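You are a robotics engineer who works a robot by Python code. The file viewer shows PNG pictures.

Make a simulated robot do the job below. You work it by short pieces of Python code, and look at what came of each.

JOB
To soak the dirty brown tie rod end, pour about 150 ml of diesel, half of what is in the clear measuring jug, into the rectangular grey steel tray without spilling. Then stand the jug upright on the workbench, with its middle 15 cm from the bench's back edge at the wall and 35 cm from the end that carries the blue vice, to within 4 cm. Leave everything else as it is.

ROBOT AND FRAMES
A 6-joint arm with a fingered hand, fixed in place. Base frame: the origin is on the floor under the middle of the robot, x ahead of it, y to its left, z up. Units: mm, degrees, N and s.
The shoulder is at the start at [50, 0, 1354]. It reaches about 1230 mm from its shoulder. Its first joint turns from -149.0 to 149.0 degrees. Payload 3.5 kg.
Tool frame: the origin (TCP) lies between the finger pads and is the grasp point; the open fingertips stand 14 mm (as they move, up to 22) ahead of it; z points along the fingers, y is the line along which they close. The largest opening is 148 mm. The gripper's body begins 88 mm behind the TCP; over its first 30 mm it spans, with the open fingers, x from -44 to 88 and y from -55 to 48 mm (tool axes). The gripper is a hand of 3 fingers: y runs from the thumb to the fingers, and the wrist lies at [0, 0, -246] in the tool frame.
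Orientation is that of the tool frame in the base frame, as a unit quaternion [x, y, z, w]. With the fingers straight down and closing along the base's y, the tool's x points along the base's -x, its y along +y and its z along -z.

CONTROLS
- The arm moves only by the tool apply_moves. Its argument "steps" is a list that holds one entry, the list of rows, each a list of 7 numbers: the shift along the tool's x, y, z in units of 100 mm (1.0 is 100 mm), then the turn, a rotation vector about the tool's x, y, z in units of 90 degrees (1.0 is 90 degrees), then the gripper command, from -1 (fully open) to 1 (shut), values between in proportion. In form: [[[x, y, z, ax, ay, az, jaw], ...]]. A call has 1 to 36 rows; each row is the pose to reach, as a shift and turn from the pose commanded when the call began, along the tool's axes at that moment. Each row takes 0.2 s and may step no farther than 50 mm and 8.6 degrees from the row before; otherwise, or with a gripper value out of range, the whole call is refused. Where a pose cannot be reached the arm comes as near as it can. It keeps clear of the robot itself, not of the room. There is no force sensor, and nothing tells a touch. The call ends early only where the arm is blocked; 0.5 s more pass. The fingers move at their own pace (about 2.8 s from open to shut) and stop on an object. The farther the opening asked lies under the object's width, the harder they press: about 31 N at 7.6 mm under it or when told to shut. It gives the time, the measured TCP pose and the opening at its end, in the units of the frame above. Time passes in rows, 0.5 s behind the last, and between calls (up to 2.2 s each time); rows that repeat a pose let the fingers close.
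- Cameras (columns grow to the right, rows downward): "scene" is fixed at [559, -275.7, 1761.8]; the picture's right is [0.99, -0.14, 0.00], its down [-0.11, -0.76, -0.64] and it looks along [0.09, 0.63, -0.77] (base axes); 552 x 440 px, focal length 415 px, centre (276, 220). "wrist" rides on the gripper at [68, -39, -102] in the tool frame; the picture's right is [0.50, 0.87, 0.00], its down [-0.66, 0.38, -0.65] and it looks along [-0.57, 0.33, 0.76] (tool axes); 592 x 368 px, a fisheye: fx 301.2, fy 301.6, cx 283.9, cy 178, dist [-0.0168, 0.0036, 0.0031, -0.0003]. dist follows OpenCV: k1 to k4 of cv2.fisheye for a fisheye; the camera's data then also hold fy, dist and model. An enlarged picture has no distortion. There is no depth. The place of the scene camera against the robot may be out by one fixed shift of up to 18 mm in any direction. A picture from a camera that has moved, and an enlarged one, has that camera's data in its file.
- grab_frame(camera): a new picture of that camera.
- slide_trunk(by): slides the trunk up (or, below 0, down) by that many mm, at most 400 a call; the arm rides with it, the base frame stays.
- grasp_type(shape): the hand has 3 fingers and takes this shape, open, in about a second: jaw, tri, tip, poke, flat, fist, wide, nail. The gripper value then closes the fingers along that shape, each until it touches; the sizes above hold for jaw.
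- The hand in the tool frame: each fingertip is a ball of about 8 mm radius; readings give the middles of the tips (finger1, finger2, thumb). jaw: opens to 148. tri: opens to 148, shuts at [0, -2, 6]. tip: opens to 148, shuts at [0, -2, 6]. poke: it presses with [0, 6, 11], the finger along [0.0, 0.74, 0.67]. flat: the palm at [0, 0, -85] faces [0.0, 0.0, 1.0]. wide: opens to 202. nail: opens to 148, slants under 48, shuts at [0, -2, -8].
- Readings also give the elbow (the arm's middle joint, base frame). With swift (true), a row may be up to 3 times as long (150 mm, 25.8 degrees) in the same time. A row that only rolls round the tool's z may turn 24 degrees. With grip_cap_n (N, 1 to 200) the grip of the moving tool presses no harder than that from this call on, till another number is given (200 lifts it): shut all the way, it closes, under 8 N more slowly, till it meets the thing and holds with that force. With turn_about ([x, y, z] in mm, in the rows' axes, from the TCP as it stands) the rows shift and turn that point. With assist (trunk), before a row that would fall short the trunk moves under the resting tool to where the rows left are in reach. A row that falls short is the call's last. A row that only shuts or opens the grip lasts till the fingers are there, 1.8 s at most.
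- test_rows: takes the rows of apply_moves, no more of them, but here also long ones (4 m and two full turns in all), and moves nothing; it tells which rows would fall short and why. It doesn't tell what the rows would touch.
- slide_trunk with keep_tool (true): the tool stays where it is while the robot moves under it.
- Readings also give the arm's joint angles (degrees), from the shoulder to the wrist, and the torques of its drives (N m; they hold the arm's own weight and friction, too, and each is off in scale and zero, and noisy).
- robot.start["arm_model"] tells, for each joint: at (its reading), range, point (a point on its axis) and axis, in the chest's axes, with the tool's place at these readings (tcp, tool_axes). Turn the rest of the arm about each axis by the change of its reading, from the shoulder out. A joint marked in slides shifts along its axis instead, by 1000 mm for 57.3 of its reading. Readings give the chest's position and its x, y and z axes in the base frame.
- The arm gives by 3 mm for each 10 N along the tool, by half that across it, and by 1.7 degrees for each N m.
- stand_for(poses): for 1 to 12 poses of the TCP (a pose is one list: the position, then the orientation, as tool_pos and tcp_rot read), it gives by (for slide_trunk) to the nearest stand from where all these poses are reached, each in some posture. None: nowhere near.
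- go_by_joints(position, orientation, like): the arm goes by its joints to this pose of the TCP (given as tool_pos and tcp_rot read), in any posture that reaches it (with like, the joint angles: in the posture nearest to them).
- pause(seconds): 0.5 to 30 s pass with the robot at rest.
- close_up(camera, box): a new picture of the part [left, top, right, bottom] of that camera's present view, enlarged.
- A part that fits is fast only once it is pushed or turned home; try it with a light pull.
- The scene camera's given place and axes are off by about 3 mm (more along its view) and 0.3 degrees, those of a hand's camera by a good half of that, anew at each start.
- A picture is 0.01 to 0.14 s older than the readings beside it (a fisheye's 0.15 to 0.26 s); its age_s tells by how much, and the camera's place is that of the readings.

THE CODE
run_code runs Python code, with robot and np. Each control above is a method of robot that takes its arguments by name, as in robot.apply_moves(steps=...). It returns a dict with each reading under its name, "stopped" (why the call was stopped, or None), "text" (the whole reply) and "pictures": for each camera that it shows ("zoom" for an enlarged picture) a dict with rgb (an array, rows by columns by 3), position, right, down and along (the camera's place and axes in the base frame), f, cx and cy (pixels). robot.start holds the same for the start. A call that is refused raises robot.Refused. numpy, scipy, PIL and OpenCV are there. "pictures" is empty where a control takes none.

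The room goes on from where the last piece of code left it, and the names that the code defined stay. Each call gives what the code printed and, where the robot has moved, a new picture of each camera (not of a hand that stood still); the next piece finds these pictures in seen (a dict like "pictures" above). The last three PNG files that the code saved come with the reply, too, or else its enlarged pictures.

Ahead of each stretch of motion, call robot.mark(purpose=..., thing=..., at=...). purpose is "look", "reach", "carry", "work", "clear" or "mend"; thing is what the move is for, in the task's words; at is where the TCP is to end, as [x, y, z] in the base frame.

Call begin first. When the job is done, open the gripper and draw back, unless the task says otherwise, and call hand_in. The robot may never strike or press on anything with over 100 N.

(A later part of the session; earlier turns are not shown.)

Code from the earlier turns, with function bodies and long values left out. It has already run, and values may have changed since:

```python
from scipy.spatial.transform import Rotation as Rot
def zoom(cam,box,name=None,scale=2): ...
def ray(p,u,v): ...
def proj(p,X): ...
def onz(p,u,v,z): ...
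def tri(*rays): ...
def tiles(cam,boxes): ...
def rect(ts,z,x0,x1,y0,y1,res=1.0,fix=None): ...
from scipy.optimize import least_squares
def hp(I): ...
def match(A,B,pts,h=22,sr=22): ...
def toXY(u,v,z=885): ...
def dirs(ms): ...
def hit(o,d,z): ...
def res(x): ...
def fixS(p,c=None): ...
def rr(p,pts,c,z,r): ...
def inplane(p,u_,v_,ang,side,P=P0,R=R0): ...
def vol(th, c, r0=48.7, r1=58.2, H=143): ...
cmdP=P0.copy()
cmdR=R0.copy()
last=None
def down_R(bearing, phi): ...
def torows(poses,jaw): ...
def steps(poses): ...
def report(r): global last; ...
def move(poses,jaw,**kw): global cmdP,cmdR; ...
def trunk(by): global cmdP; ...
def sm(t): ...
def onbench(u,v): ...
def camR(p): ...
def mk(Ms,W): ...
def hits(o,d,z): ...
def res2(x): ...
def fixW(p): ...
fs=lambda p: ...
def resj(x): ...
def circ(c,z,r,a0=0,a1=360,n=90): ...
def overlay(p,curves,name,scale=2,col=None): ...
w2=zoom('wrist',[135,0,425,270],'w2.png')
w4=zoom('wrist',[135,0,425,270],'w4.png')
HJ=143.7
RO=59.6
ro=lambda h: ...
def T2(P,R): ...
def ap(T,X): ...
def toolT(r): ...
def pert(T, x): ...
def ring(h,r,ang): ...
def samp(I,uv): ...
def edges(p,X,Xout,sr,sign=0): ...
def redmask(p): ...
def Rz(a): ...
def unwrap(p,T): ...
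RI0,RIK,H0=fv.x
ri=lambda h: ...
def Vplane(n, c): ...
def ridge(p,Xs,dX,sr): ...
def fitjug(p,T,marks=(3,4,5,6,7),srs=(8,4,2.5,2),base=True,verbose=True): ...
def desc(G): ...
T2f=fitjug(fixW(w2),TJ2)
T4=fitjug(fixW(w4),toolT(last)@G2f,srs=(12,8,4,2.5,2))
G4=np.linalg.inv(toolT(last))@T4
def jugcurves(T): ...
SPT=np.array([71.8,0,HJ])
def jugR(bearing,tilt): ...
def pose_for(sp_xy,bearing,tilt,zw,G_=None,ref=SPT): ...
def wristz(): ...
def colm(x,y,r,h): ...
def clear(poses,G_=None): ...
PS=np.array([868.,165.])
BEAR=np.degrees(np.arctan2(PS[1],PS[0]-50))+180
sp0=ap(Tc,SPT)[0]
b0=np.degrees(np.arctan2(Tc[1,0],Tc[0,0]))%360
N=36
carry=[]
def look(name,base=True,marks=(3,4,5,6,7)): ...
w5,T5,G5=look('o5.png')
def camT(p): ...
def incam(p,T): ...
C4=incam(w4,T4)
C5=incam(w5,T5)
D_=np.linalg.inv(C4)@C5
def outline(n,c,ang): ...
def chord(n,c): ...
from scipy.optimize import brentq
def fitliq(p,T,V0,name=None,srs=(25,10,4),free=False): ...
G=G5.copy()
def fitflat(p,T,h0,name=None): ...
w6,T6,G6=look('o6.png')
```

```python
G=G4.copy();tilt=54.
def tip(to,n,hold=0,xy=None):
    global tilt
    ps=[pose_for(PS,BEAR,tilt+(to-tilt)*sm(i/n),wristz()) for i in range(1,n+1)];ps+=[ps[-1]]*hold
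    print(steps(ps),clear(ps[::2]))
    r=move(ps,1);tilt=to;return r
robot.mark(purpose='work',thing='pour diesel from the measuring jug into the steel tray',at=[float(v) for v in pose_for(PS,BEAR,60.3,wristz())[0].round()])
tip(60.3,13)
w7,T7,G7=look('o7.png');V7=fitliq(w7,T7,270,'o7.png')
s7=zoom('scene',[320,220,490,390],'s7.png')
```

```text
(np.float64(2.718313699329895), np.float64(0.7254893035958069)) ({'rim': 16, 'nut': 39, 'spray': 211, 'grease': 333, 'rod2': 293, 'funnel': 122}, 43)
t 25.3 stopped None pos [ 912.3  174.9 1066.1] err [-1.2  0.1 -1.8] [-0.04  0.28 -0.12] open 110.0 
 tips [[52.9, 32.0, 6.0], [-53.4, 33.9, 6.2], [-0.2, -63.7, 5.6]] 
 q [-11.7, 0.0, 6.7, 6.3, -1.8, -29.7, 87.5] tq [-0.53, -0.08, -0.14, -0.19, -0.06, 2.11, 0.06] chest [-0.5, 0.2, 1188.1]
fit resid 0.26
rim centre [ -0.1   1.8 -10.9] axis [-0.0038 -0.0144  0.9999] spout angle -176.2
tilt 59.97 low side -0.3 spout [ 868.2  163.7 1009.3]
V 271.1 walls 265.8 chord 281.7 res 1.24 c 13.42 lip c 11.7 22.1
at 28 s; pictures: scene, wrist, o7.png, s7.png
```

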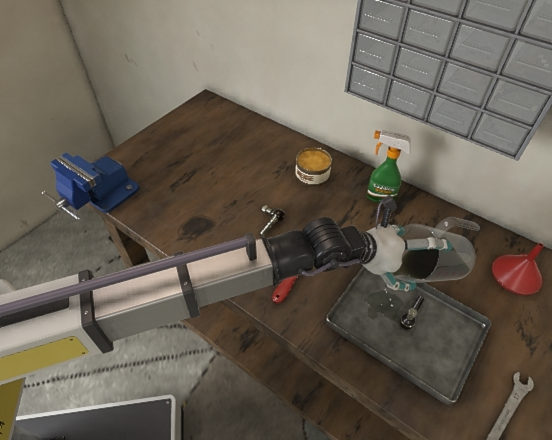

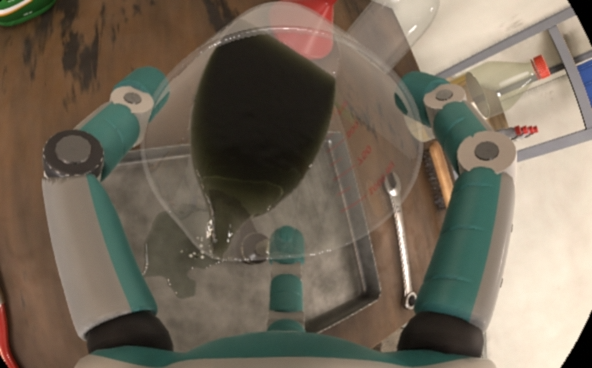

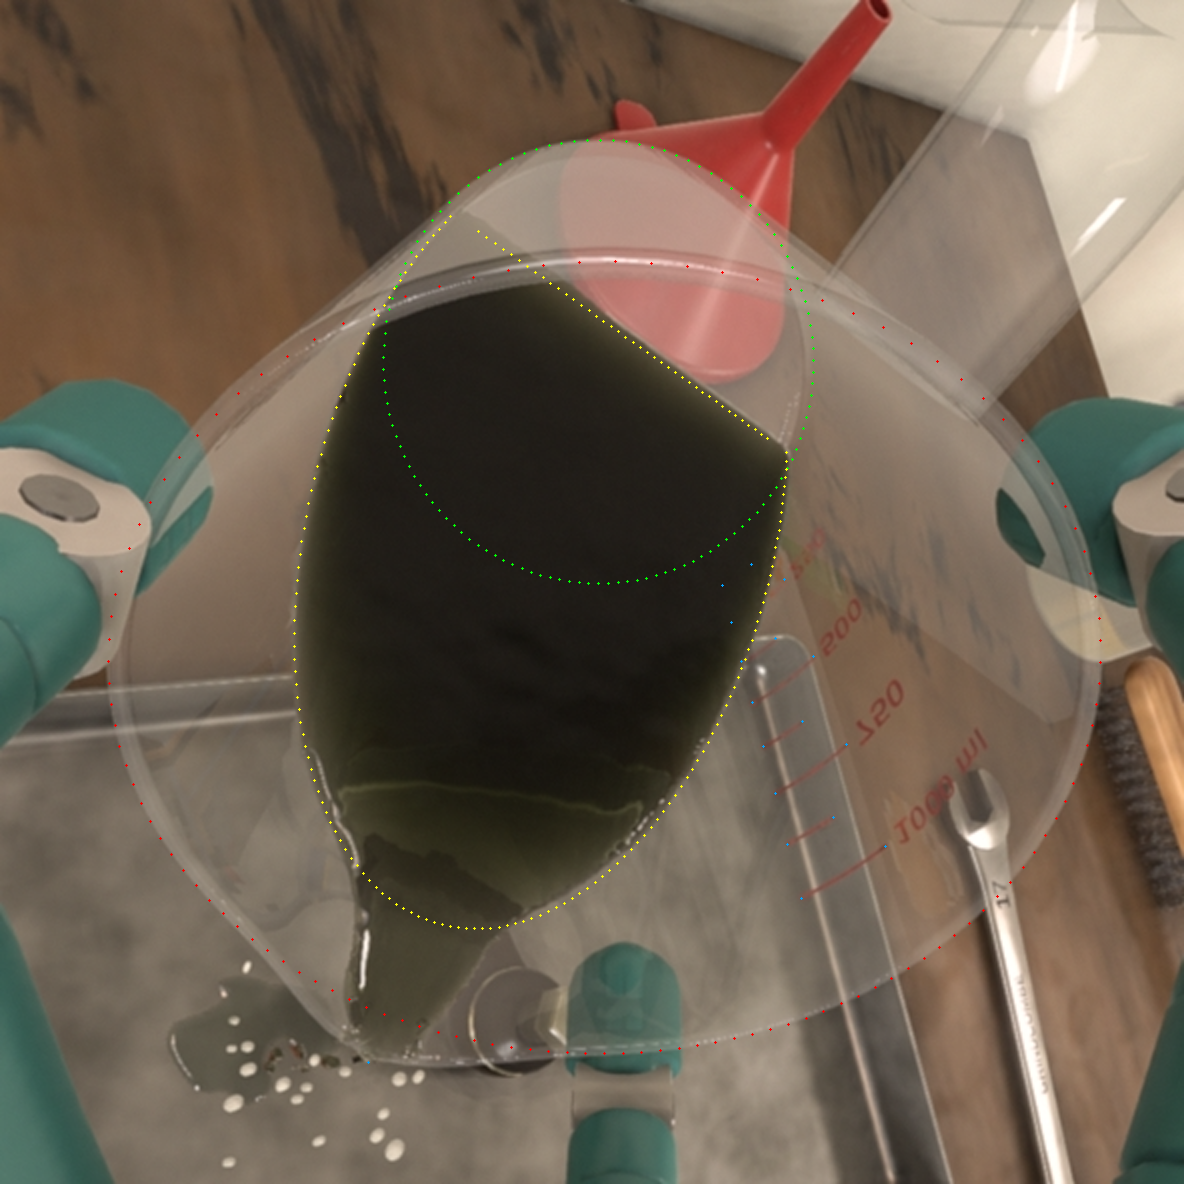

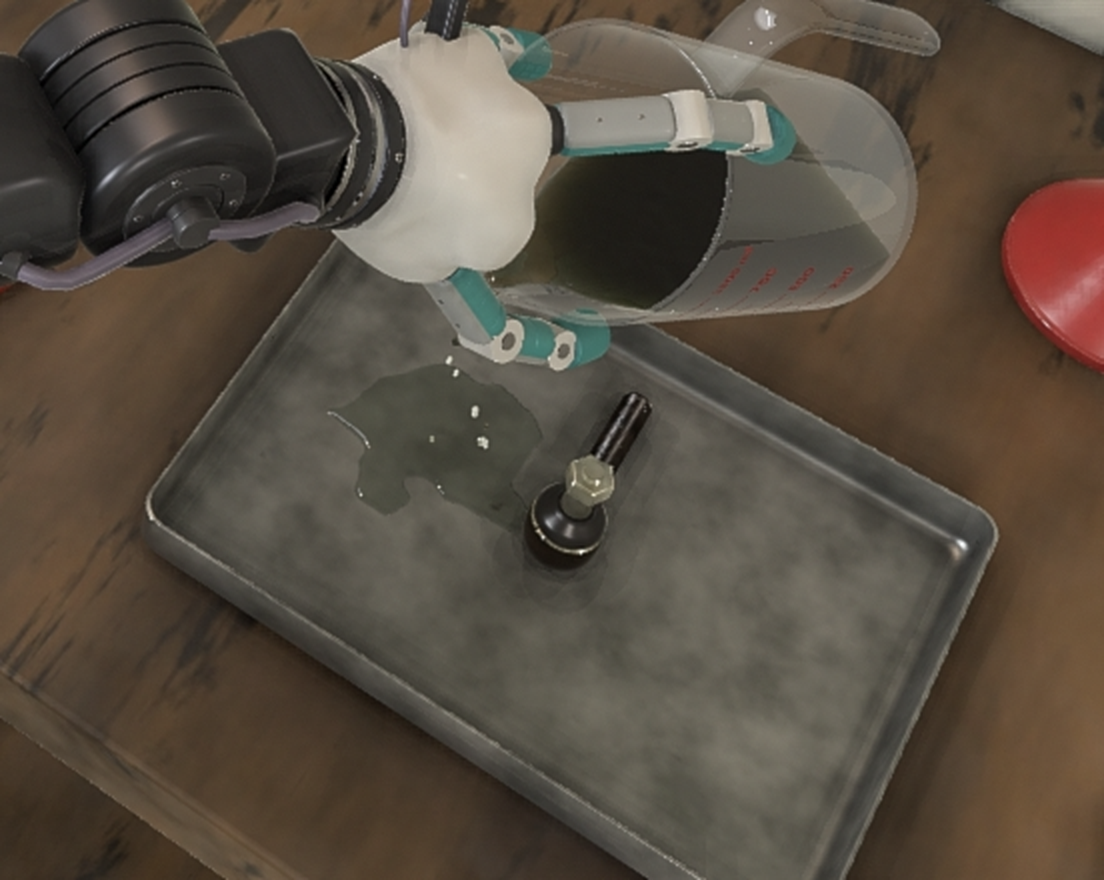

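```python
Gm=G4.copy();Gm[:3,3]=np.mean([g[:3,3] for g in(G4,G5,G6)],0);Gm[:3,:3]=G6[:3,:3]
print(clear([(cmdP+[0,0,-33-1],cmdR)],Gm))
robot.mark(purpose='work',thing='pour diesel from the measuring jug into the steel tray',at=[float(v) for v in (cmdP+[0,0,-32]).round()])
trunk(-32)
def look2(name,V0,marks=(4,5,6,7)):
    p=zoom('wrist',[135,0,425,270]);T=camT(fixW(p))@CJ
    Tn=fitjug(fixW(p),T,srs=(2.5,2),marks=marks);D_=np.linalg.inv(T)@Tn
    print('slip',(ap(D_,[0,0,HJ])[0]-[0,0,HJ]).round(2),np.degrees(Rot.from_matrix(D_[:3,:3]).as_rotvec()).round(2),'tilt',np.degrees(np.arccos(Tn[2,2])).round(2),'spout',ap(Tn,SPT)[0].round(1))
    return p,Tn,fitliq(p,Tn,V0,name)
CJ=incam(w6,T6)
w8,T8,V8=look2('o8.png',260)
s8=zoom('scene',[320,220,490,390],'s8.png')
```

```text
({'rim': 17, 'nut': 38, 'spray': 210, 'grease': 330, 'rod2': 282, 'funnel': 124}, 41)
t 28.6 stopped None pos [ 913.2  175.3 1034.8] err [-0.3  0.5 -1.1] [ 0.01  0.34 -0.23] open 109.9 
 tips [[52.9, 32.0, 6.0], [-53.4, 33.9, 6.2], [-0.2, -63.7, 5.6]] 
 q [-11.7, 0.0, 6.7, 6.3, -1.8, -29.8, 87.5] tq [-0.37, -0.06, -0.15, 0.19, 0.01, 1.93, 0.04] chest [0.4, 0.2, 1158.2]
fit resid 0.25
slip [ 0.19  0.13 -0.  ] [-0.03 -0.04 -0.18] tilt 59.59 spout [868.8 165.9 978.1]
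V 270.2 walls 271.6 chord 269.1 res 0.51 c 13.71 lip c 12.8 23.2
at 30 s; pictures: scene, wrist, o8.png, s8.png
```

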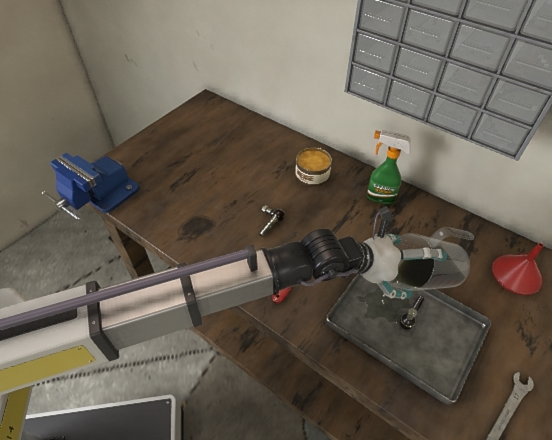

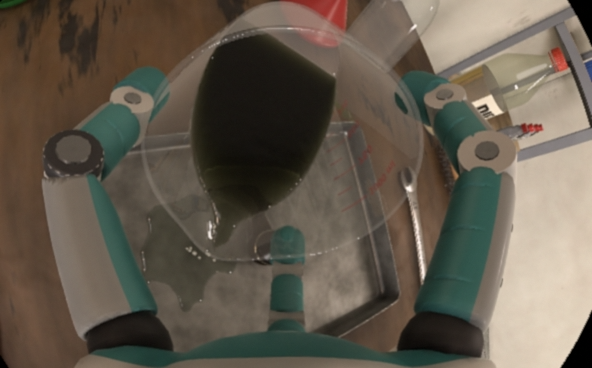

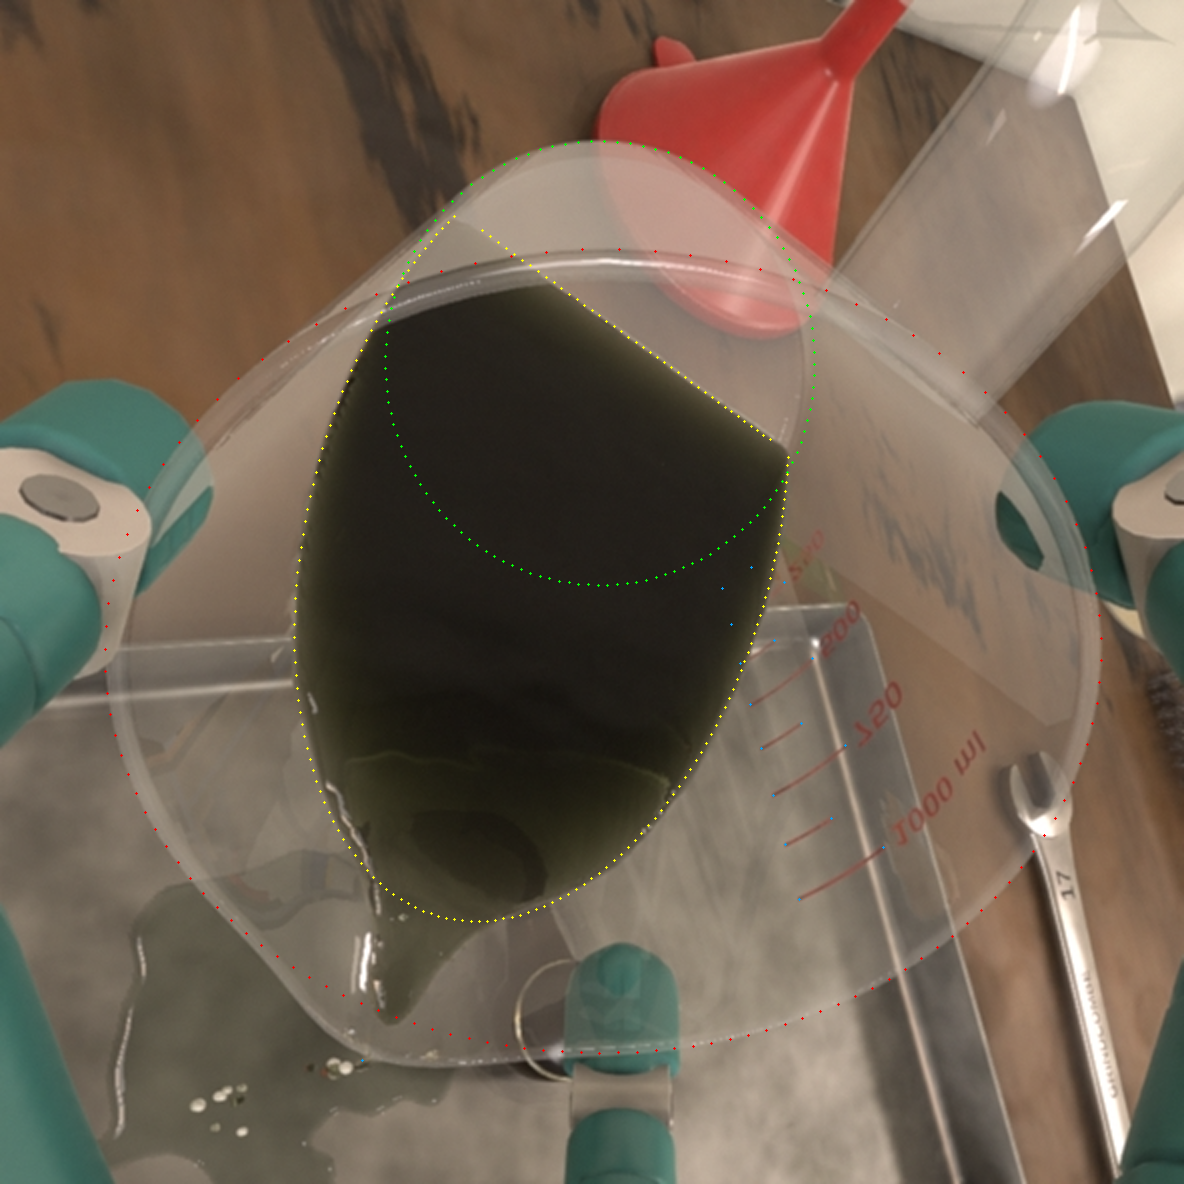

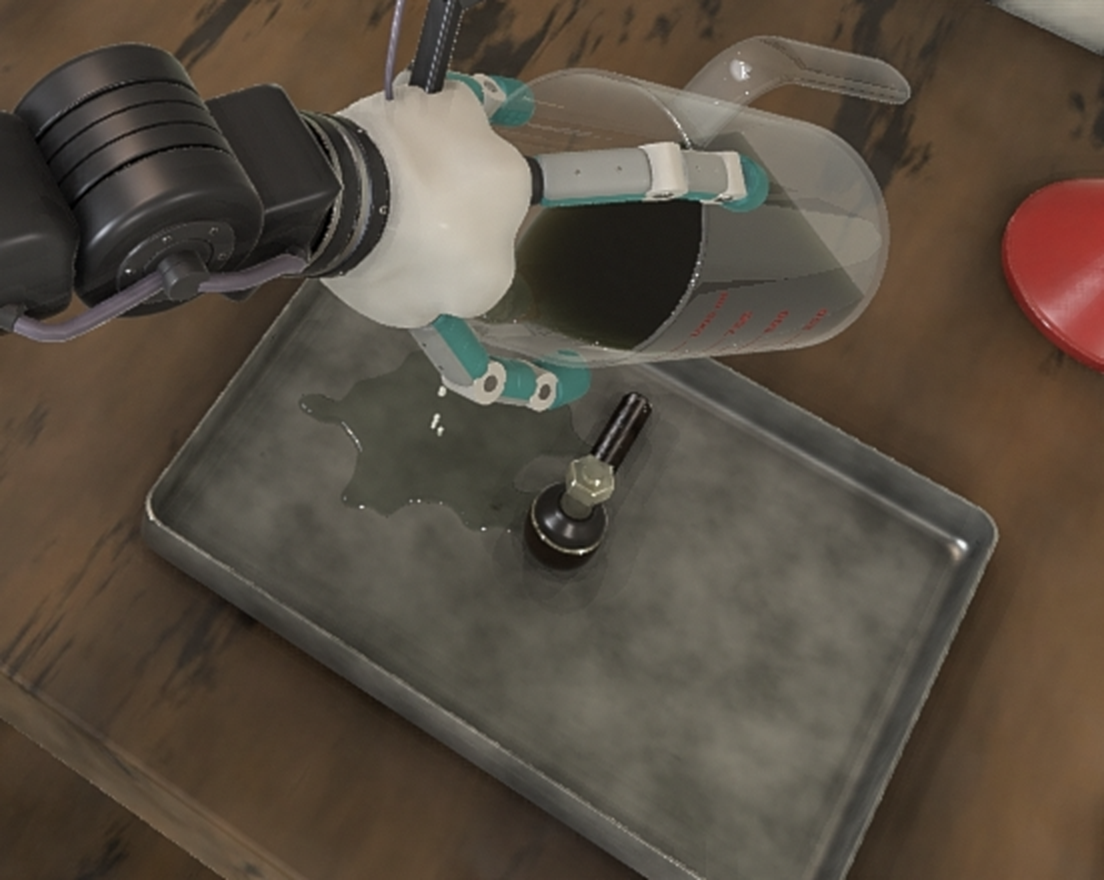

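```python
def tiplin(to,n,hold=0):
    global tilt
    w=np.minimum(np.minimum(np.arange(1,n+1),np.arange(n,0,-1)),2.);a=np.cumsum(w)/w.sum()
    ps=[pose_for(PS,BEAR,tilt+(to-tilt)*x,wristz()) for x in a];ps+=[ps[-1]]*hold
    print(steps(ps),clear(ps[::2],Gm))
    r=move(ps,1);tilt=to;return r
robot.mark(purpose='work',thing='pour diesel from the measuring jug into the steel tray',at=[float(v) for v in (pose_for(PS,BEAR,65.5,wristz())[0]+[0,0,-26]).round()])
tiplin(65.5,14)
s9a=zoom('scene',[320,220,490,390],'s9a.png')
cl=clear([(cmdP+[0,0,-27],cmdR)],Gm);print(cl)
if cl[0]['rim']>12: trunk(-26)
w9,T9,V9=look2('o9.png',195)
s9=zoom('scene',[320,220,490,390],'s9.png')
```

```text
(np.float64(1.6205638278248307), np.float64(0.40000000000001595)) ({'rim': 19, 'nut': 40, 'spray': 210, 'grease': 330, 'rod2': 283, 'funnel': 124}, 44)
t 33.1 stopped None pos [ 908.4  174.3 1054.4] err [ 0.3  0.6 -1.4] [ 0.11  0.28 -0.24] open 109.6 
 tips [[52.9, 32.0, 6.0], [-53.4, 33.9, 6.2], [-0.2, -63.7, 5.6]] 
 q [-11.7, 0.0, 6.3, 5.8, -2.0, -24.4, 87.9] tq [-0.52, -0.05, -0.28, -0.33, -0.06, 2.06, 0.07] chest [0.4, -0.2, 1155.6]
({'rim': 21, 'nut': 34, 'spray': 210, 'grease': 328, 'rod2': 275, 'funnel': 127}, 44)
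t 34.6 stopped None pos [ 907.4  173.9 1029.5] err [-0.7  0.2 -0.3] [ 0.13  0.12 -0.23] open 109.7 
 tips [[52.9, 32.0, 6.0], [-53.4, 33.9, 6.2], [-0.2, -63.7, 5.6]] 
 q [-11.7, 0.0, 6.3, 5.8, -2.0, -24.4, 87.9] tq [-0.13, -0.07, 0.12, 0.16, 0.02, 1.87, 0.03] chest [-0.1, 0.2, 1129.9]
fit resid 0.26
slip [0.19 0.29 0.03] [-0.   -0.07 -0.11] tilt 65.0 spout [869.1 165.4 969.3]
V 213.8 walls 213.8 chord 213.8 res 1.7 c 3.21 lip c -2.3 8.6
at 36 s; pictures: scene, wrist, s9a.png, o9.png, s9.png
```

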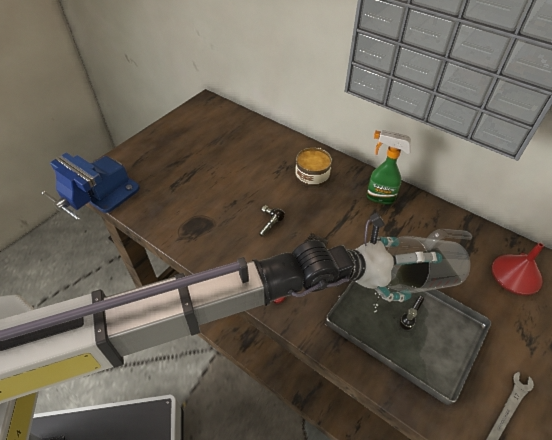

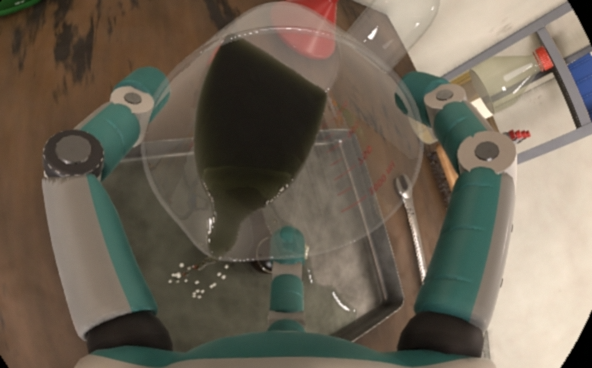

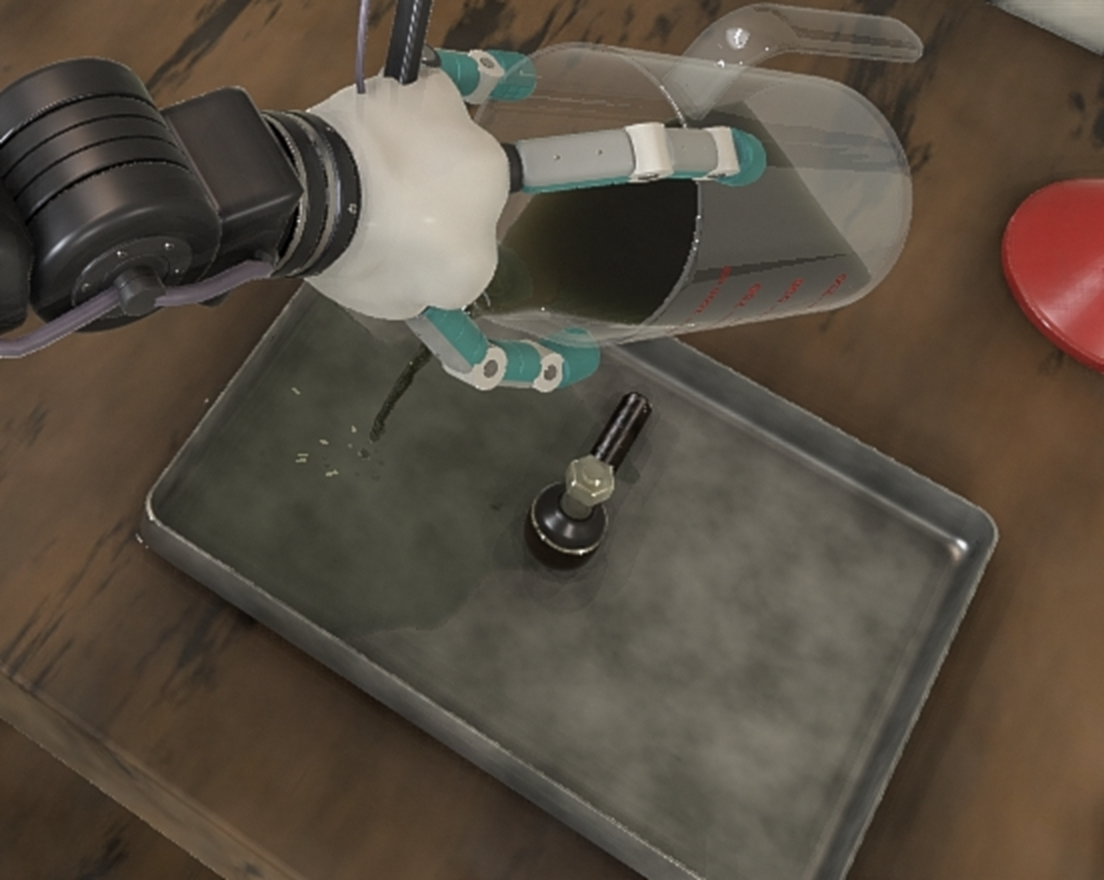

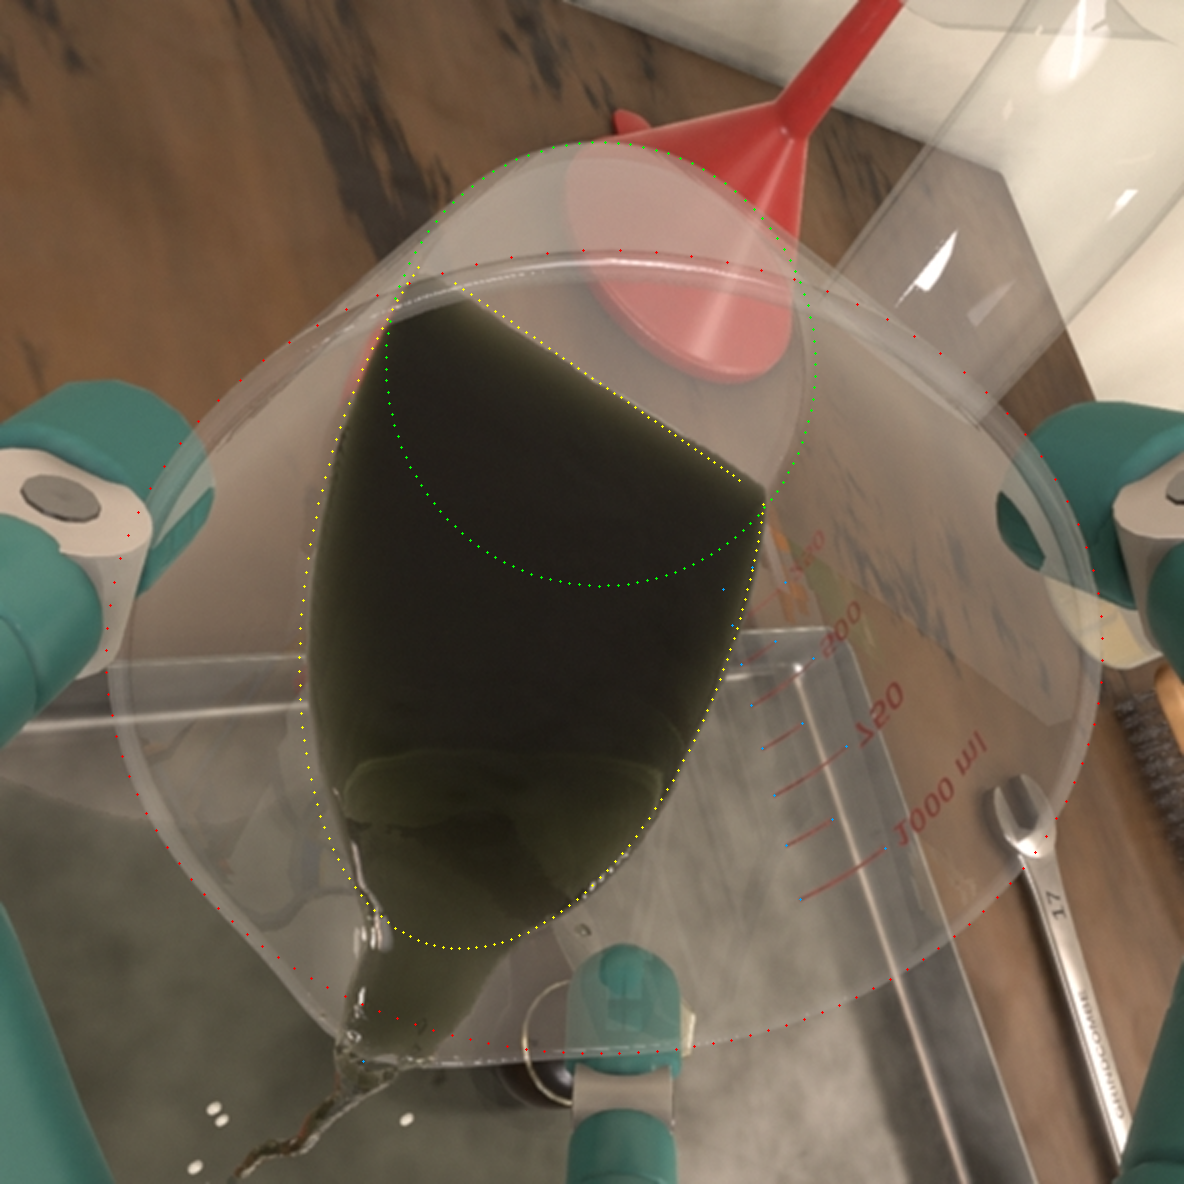

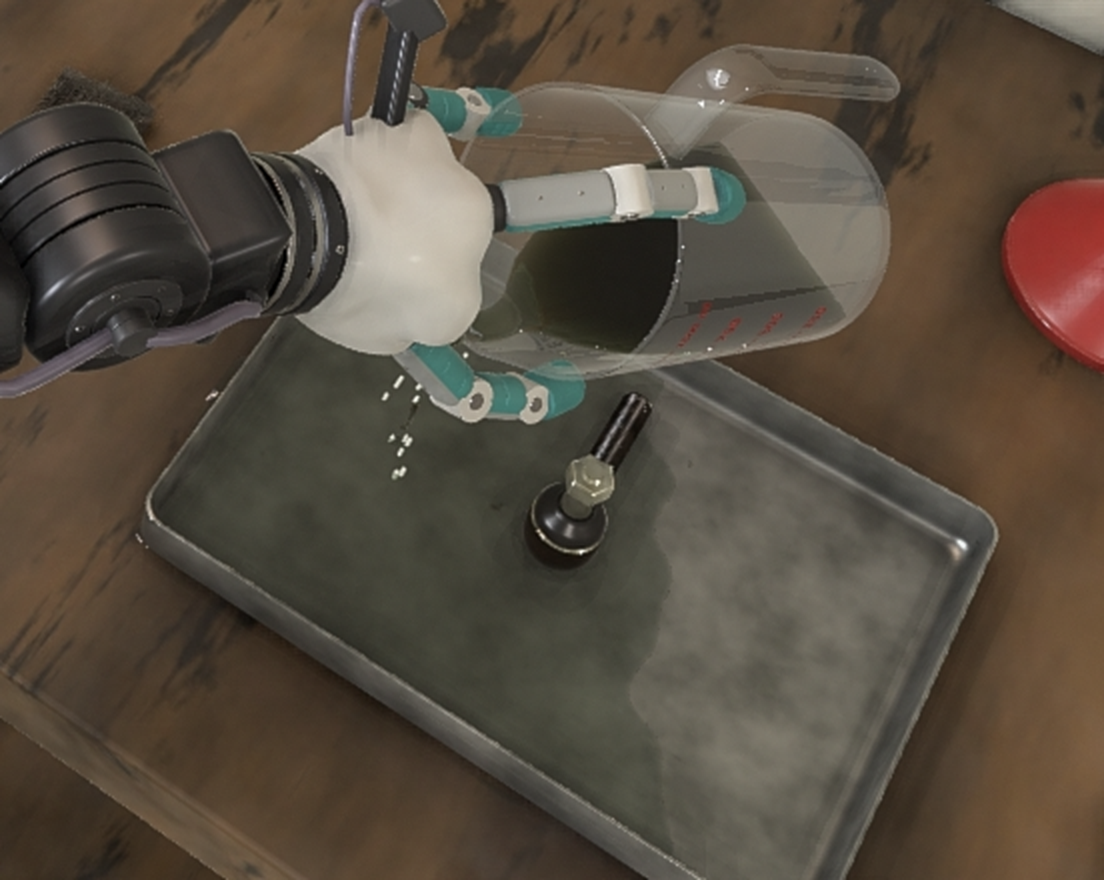

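```python
sa=zoom('scene',[318,275,368,330],'sa.png')
print('land',onz(fs(s9a),368/2,452/2,886).round(),onz(fs(s9),402/2,450/2,886).round())
print('specks',onz(fs(s9),212/2,395/2,882).round(),onz(fs(s9),141/2,541/2,882).round())
w10,T10,V10=look2('o10.png',200)
```

```text
land [844. 161. 886.] [859. 160. 886.]
specks [783. 201. 882.] [735. 135. 882.]
fit resid 0.25
slip [0.08 0.38 0.12] [ 0.01 -0.06 -0.05] tilt 65.0 spout [869.2 165.2 969.5]
V 176.5 walls 172.8 chord 182.9 res 1.31 c -0.32 lip c -2.3 8.6
at 39 s; pictures: sa.png, o10.png
```

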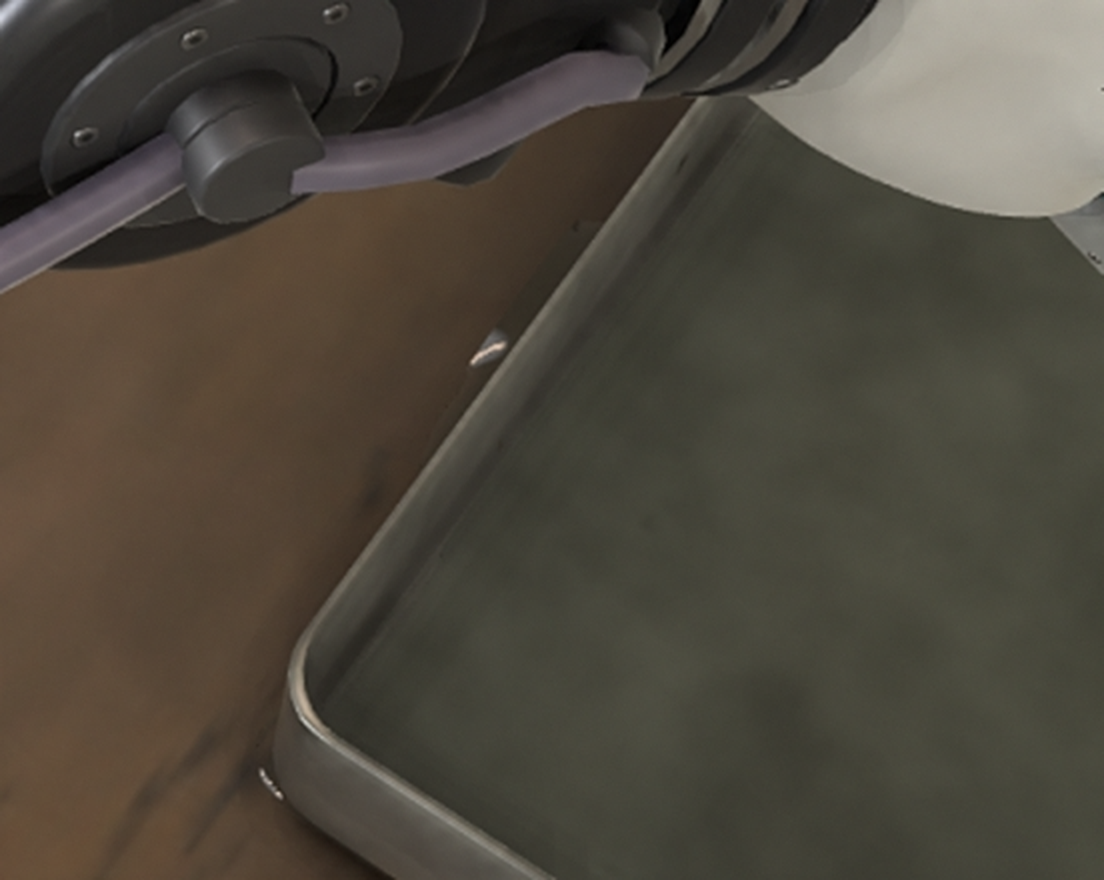

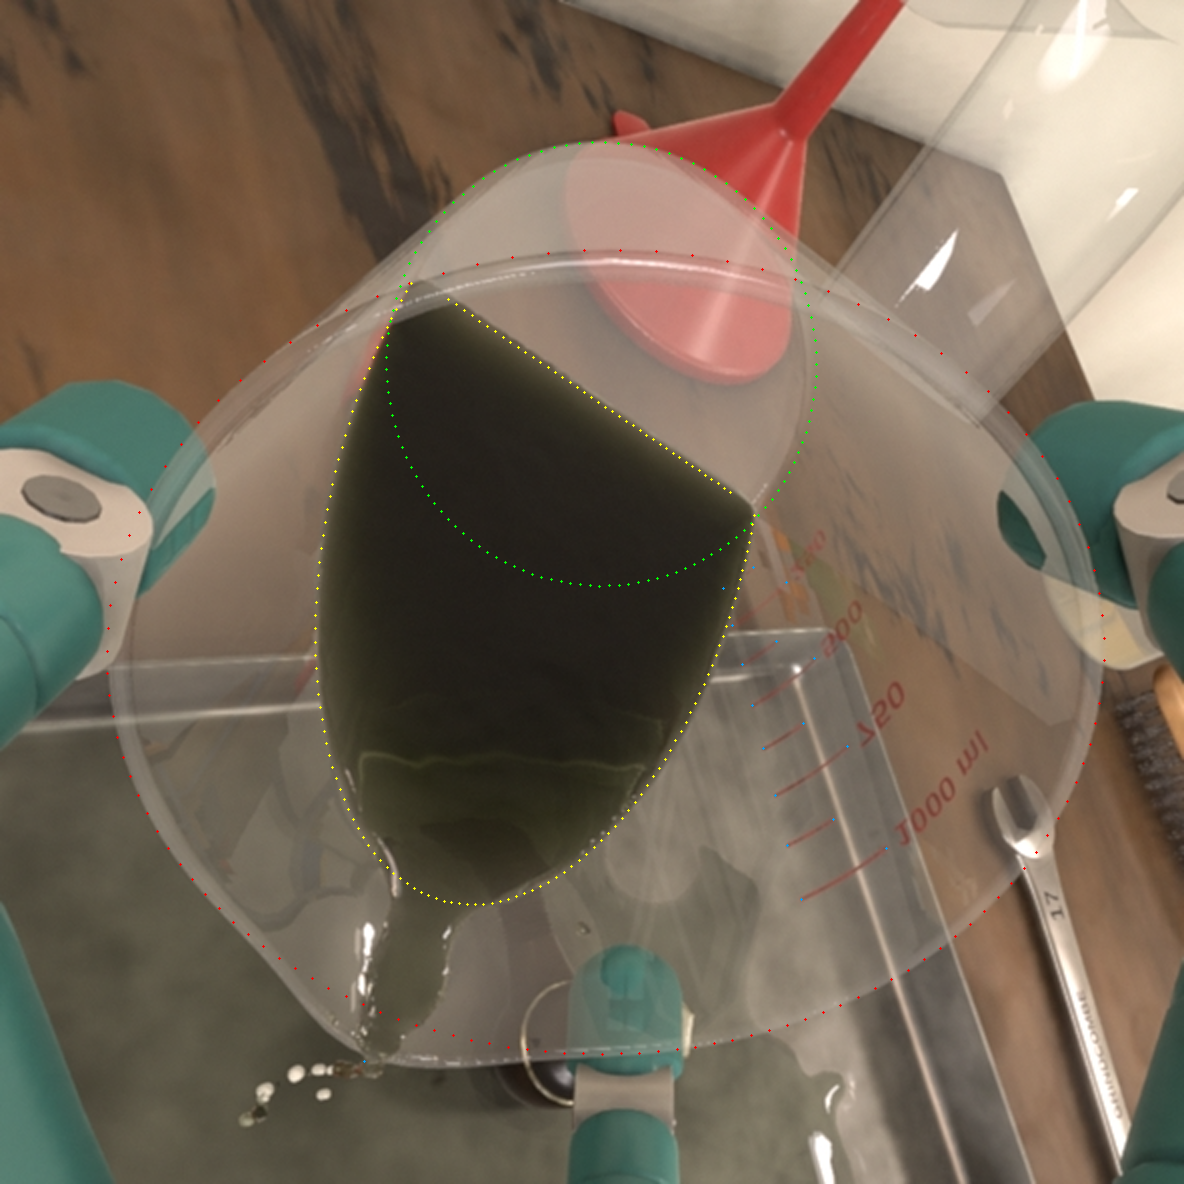

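```python
Wc=robot.grab_frame(camera='wrist')['pictures']['wrist']
print(Wc['position'],proj(fixW(Wc),[[783,201,882],[735,135,882],[830,245,882],[883,284,911],[943,-70,911]]).round())
sb=zoom('scene',[330,280,356,306],'sb.png')
sc=zoom('scene',[322,305,472,410],'sc.png')
wb=zoom('wrist',[0,180,190,368],'wb.png')
```

```text
[ 834.8  204.7 1132.2] [[ 93. 330.]
 [143. 415.]
 [ 75. 249.]
 [ 71. 155.]
 [402. 300.]]
at 42 s; pictures: sb.png, sc.png, wb.png
```

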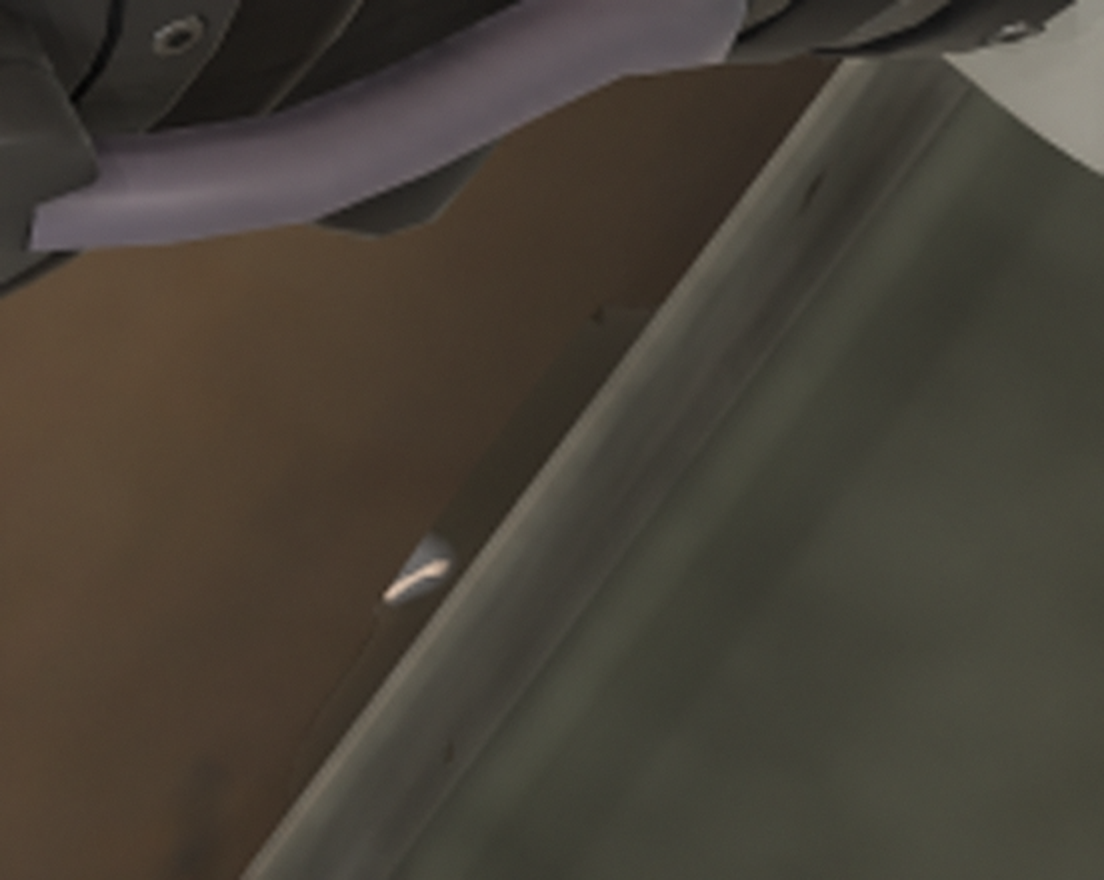

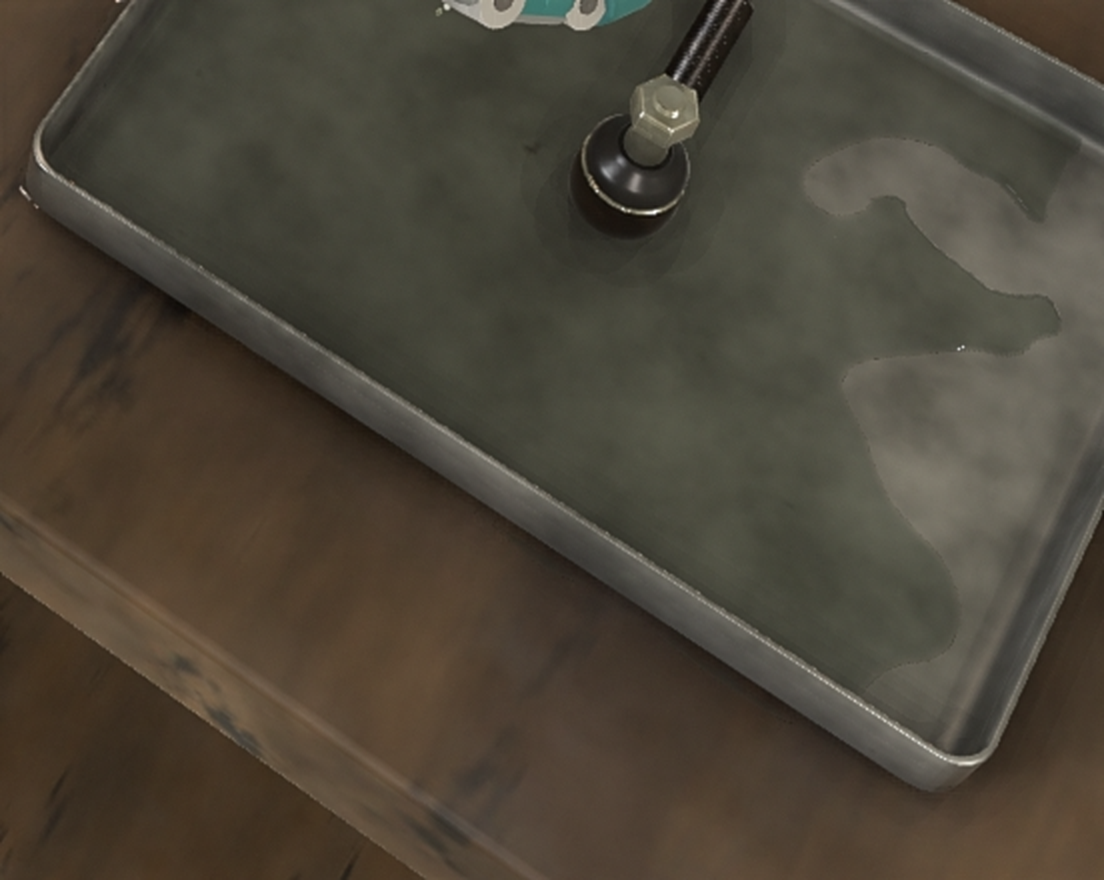

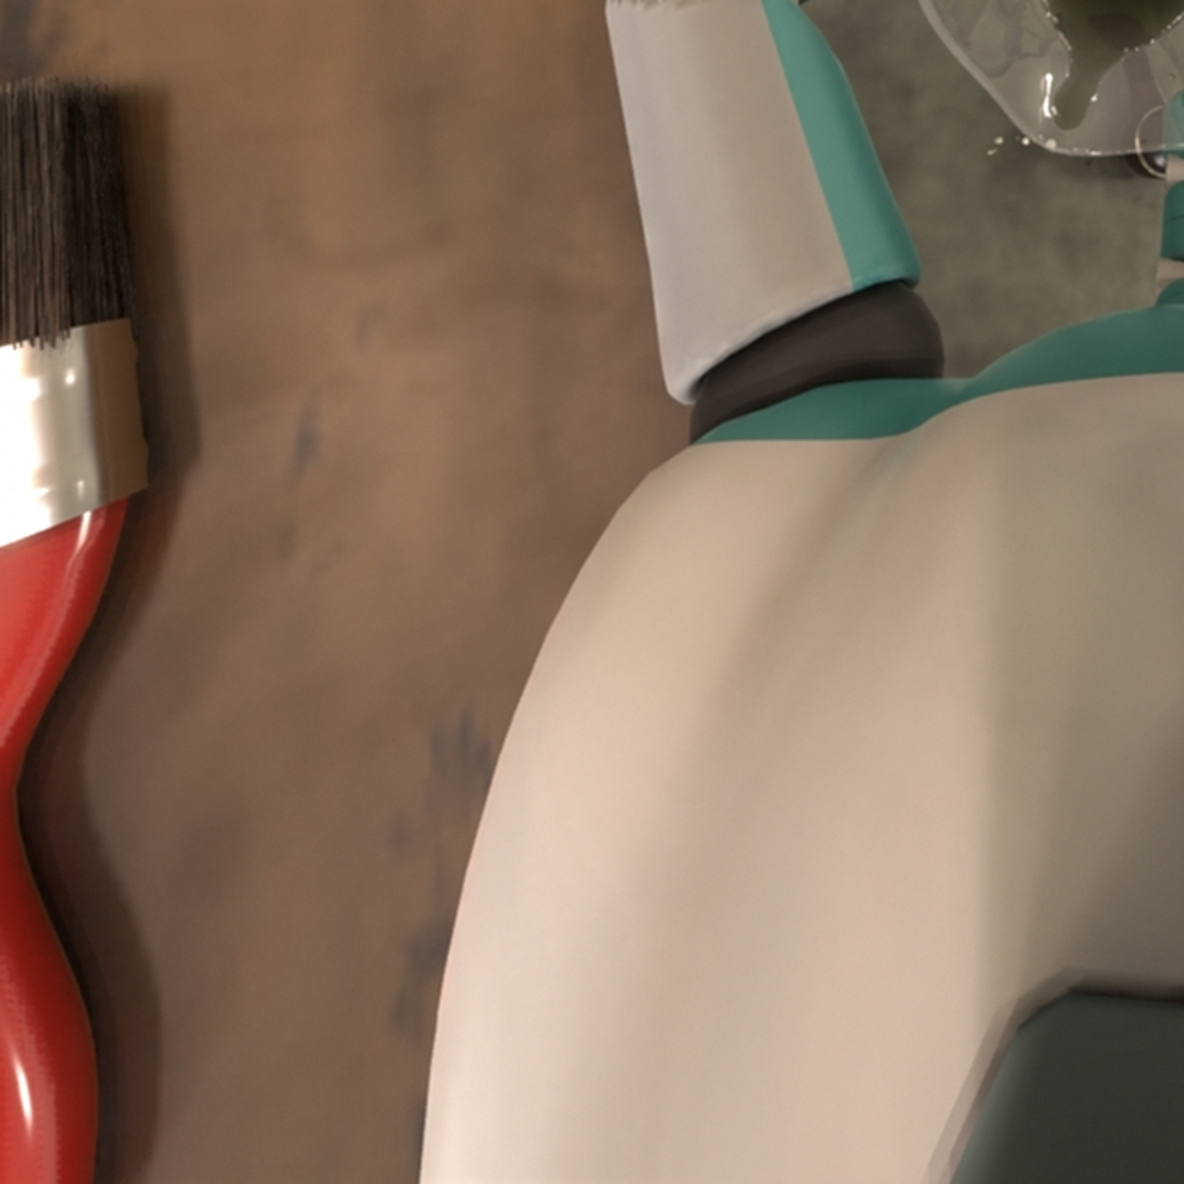

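```python
w11,T11,V11=look2('o11.png',180)
PS0=PS.copy();PS=np.array([877.,160.]);to=68.5;n=14
w=np.minimum(np.minimum(np.arange(1,n+1),np.arange(n,0,-1)),2.);a=np.cumsum(w)/w.sum()
B0_=BEAR;BEAR=np.degrees(np.arctan2(PS[1],PS[0]-50))+180
ps=[pose_for(PS0+(PS-PS0)*sm(min(1,(i+1)/9)),B0_+(BEAR-B0_)*sm(min(1,(i+1)/9)),tilt+(to-tilt)*x,wristz()) for i,x in enumerate(a)]
print(steps(ps),clear(ps,Gm))
robot.mark(purpose='work',thing='pour diesel from the measuring jug into the steel tray',at=[float(v) for v in ps[-1][0].round()])
move(ps,1);tilt=to
w12,T12,V12=look2('o12.png',160)
s12=zoom('scene',[320,220,490,390],'s12.png')
```

```text
fit resid 0.24
slip [0.11 0.4  0.13] [ 0.03 -0.02 -0.11] tilt 65.05 spout [869.2 165.3 969.4]
V 168.1 walls 165.2 chord 174.7 res 1.02 c -1.21 lip c -2.4 8.5
(np.float64(1.807265393857879), np.float64(0.24278340286647476)) ({'rim': 23, 'nut': 35, 'spray': 211, 'grease': 329, 'rod2': 276, 'funnel': 121}, 46)
t 46.1 stopped None pos [ 914.3  167.7 1040.7] err [ 0.4 -0.1 -0.9] [ 0.   -0.16 -0.02] open 109.6 
 tips [[51.4, 32.9, 5.4], [-53.4, 33.9, 6.2], [-0.2, -63.7, 5.6]] 
 q [-11.2, 0.0, 6.3, 5.8, -2.2, -21.1, 87.7] tq [0.17, -0.07, -0.13, -0.13, 0.09, 1.76, 0.0] chest [0.3, -0.2, 1128.2]
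fit resid 0.2
slip [0.11 0.46 0.12] [-0.02 -0.04 -0.1 ] tilt 68.36 spout [879.6 159.6 976.6]
V 142.7 walls 141.6 chord 151.8 res 2.23 c -7.24 lip c -11.6 -0.4
at 48 s; pictures: scene, wrist, o11.png, o12.png, s12.png
```

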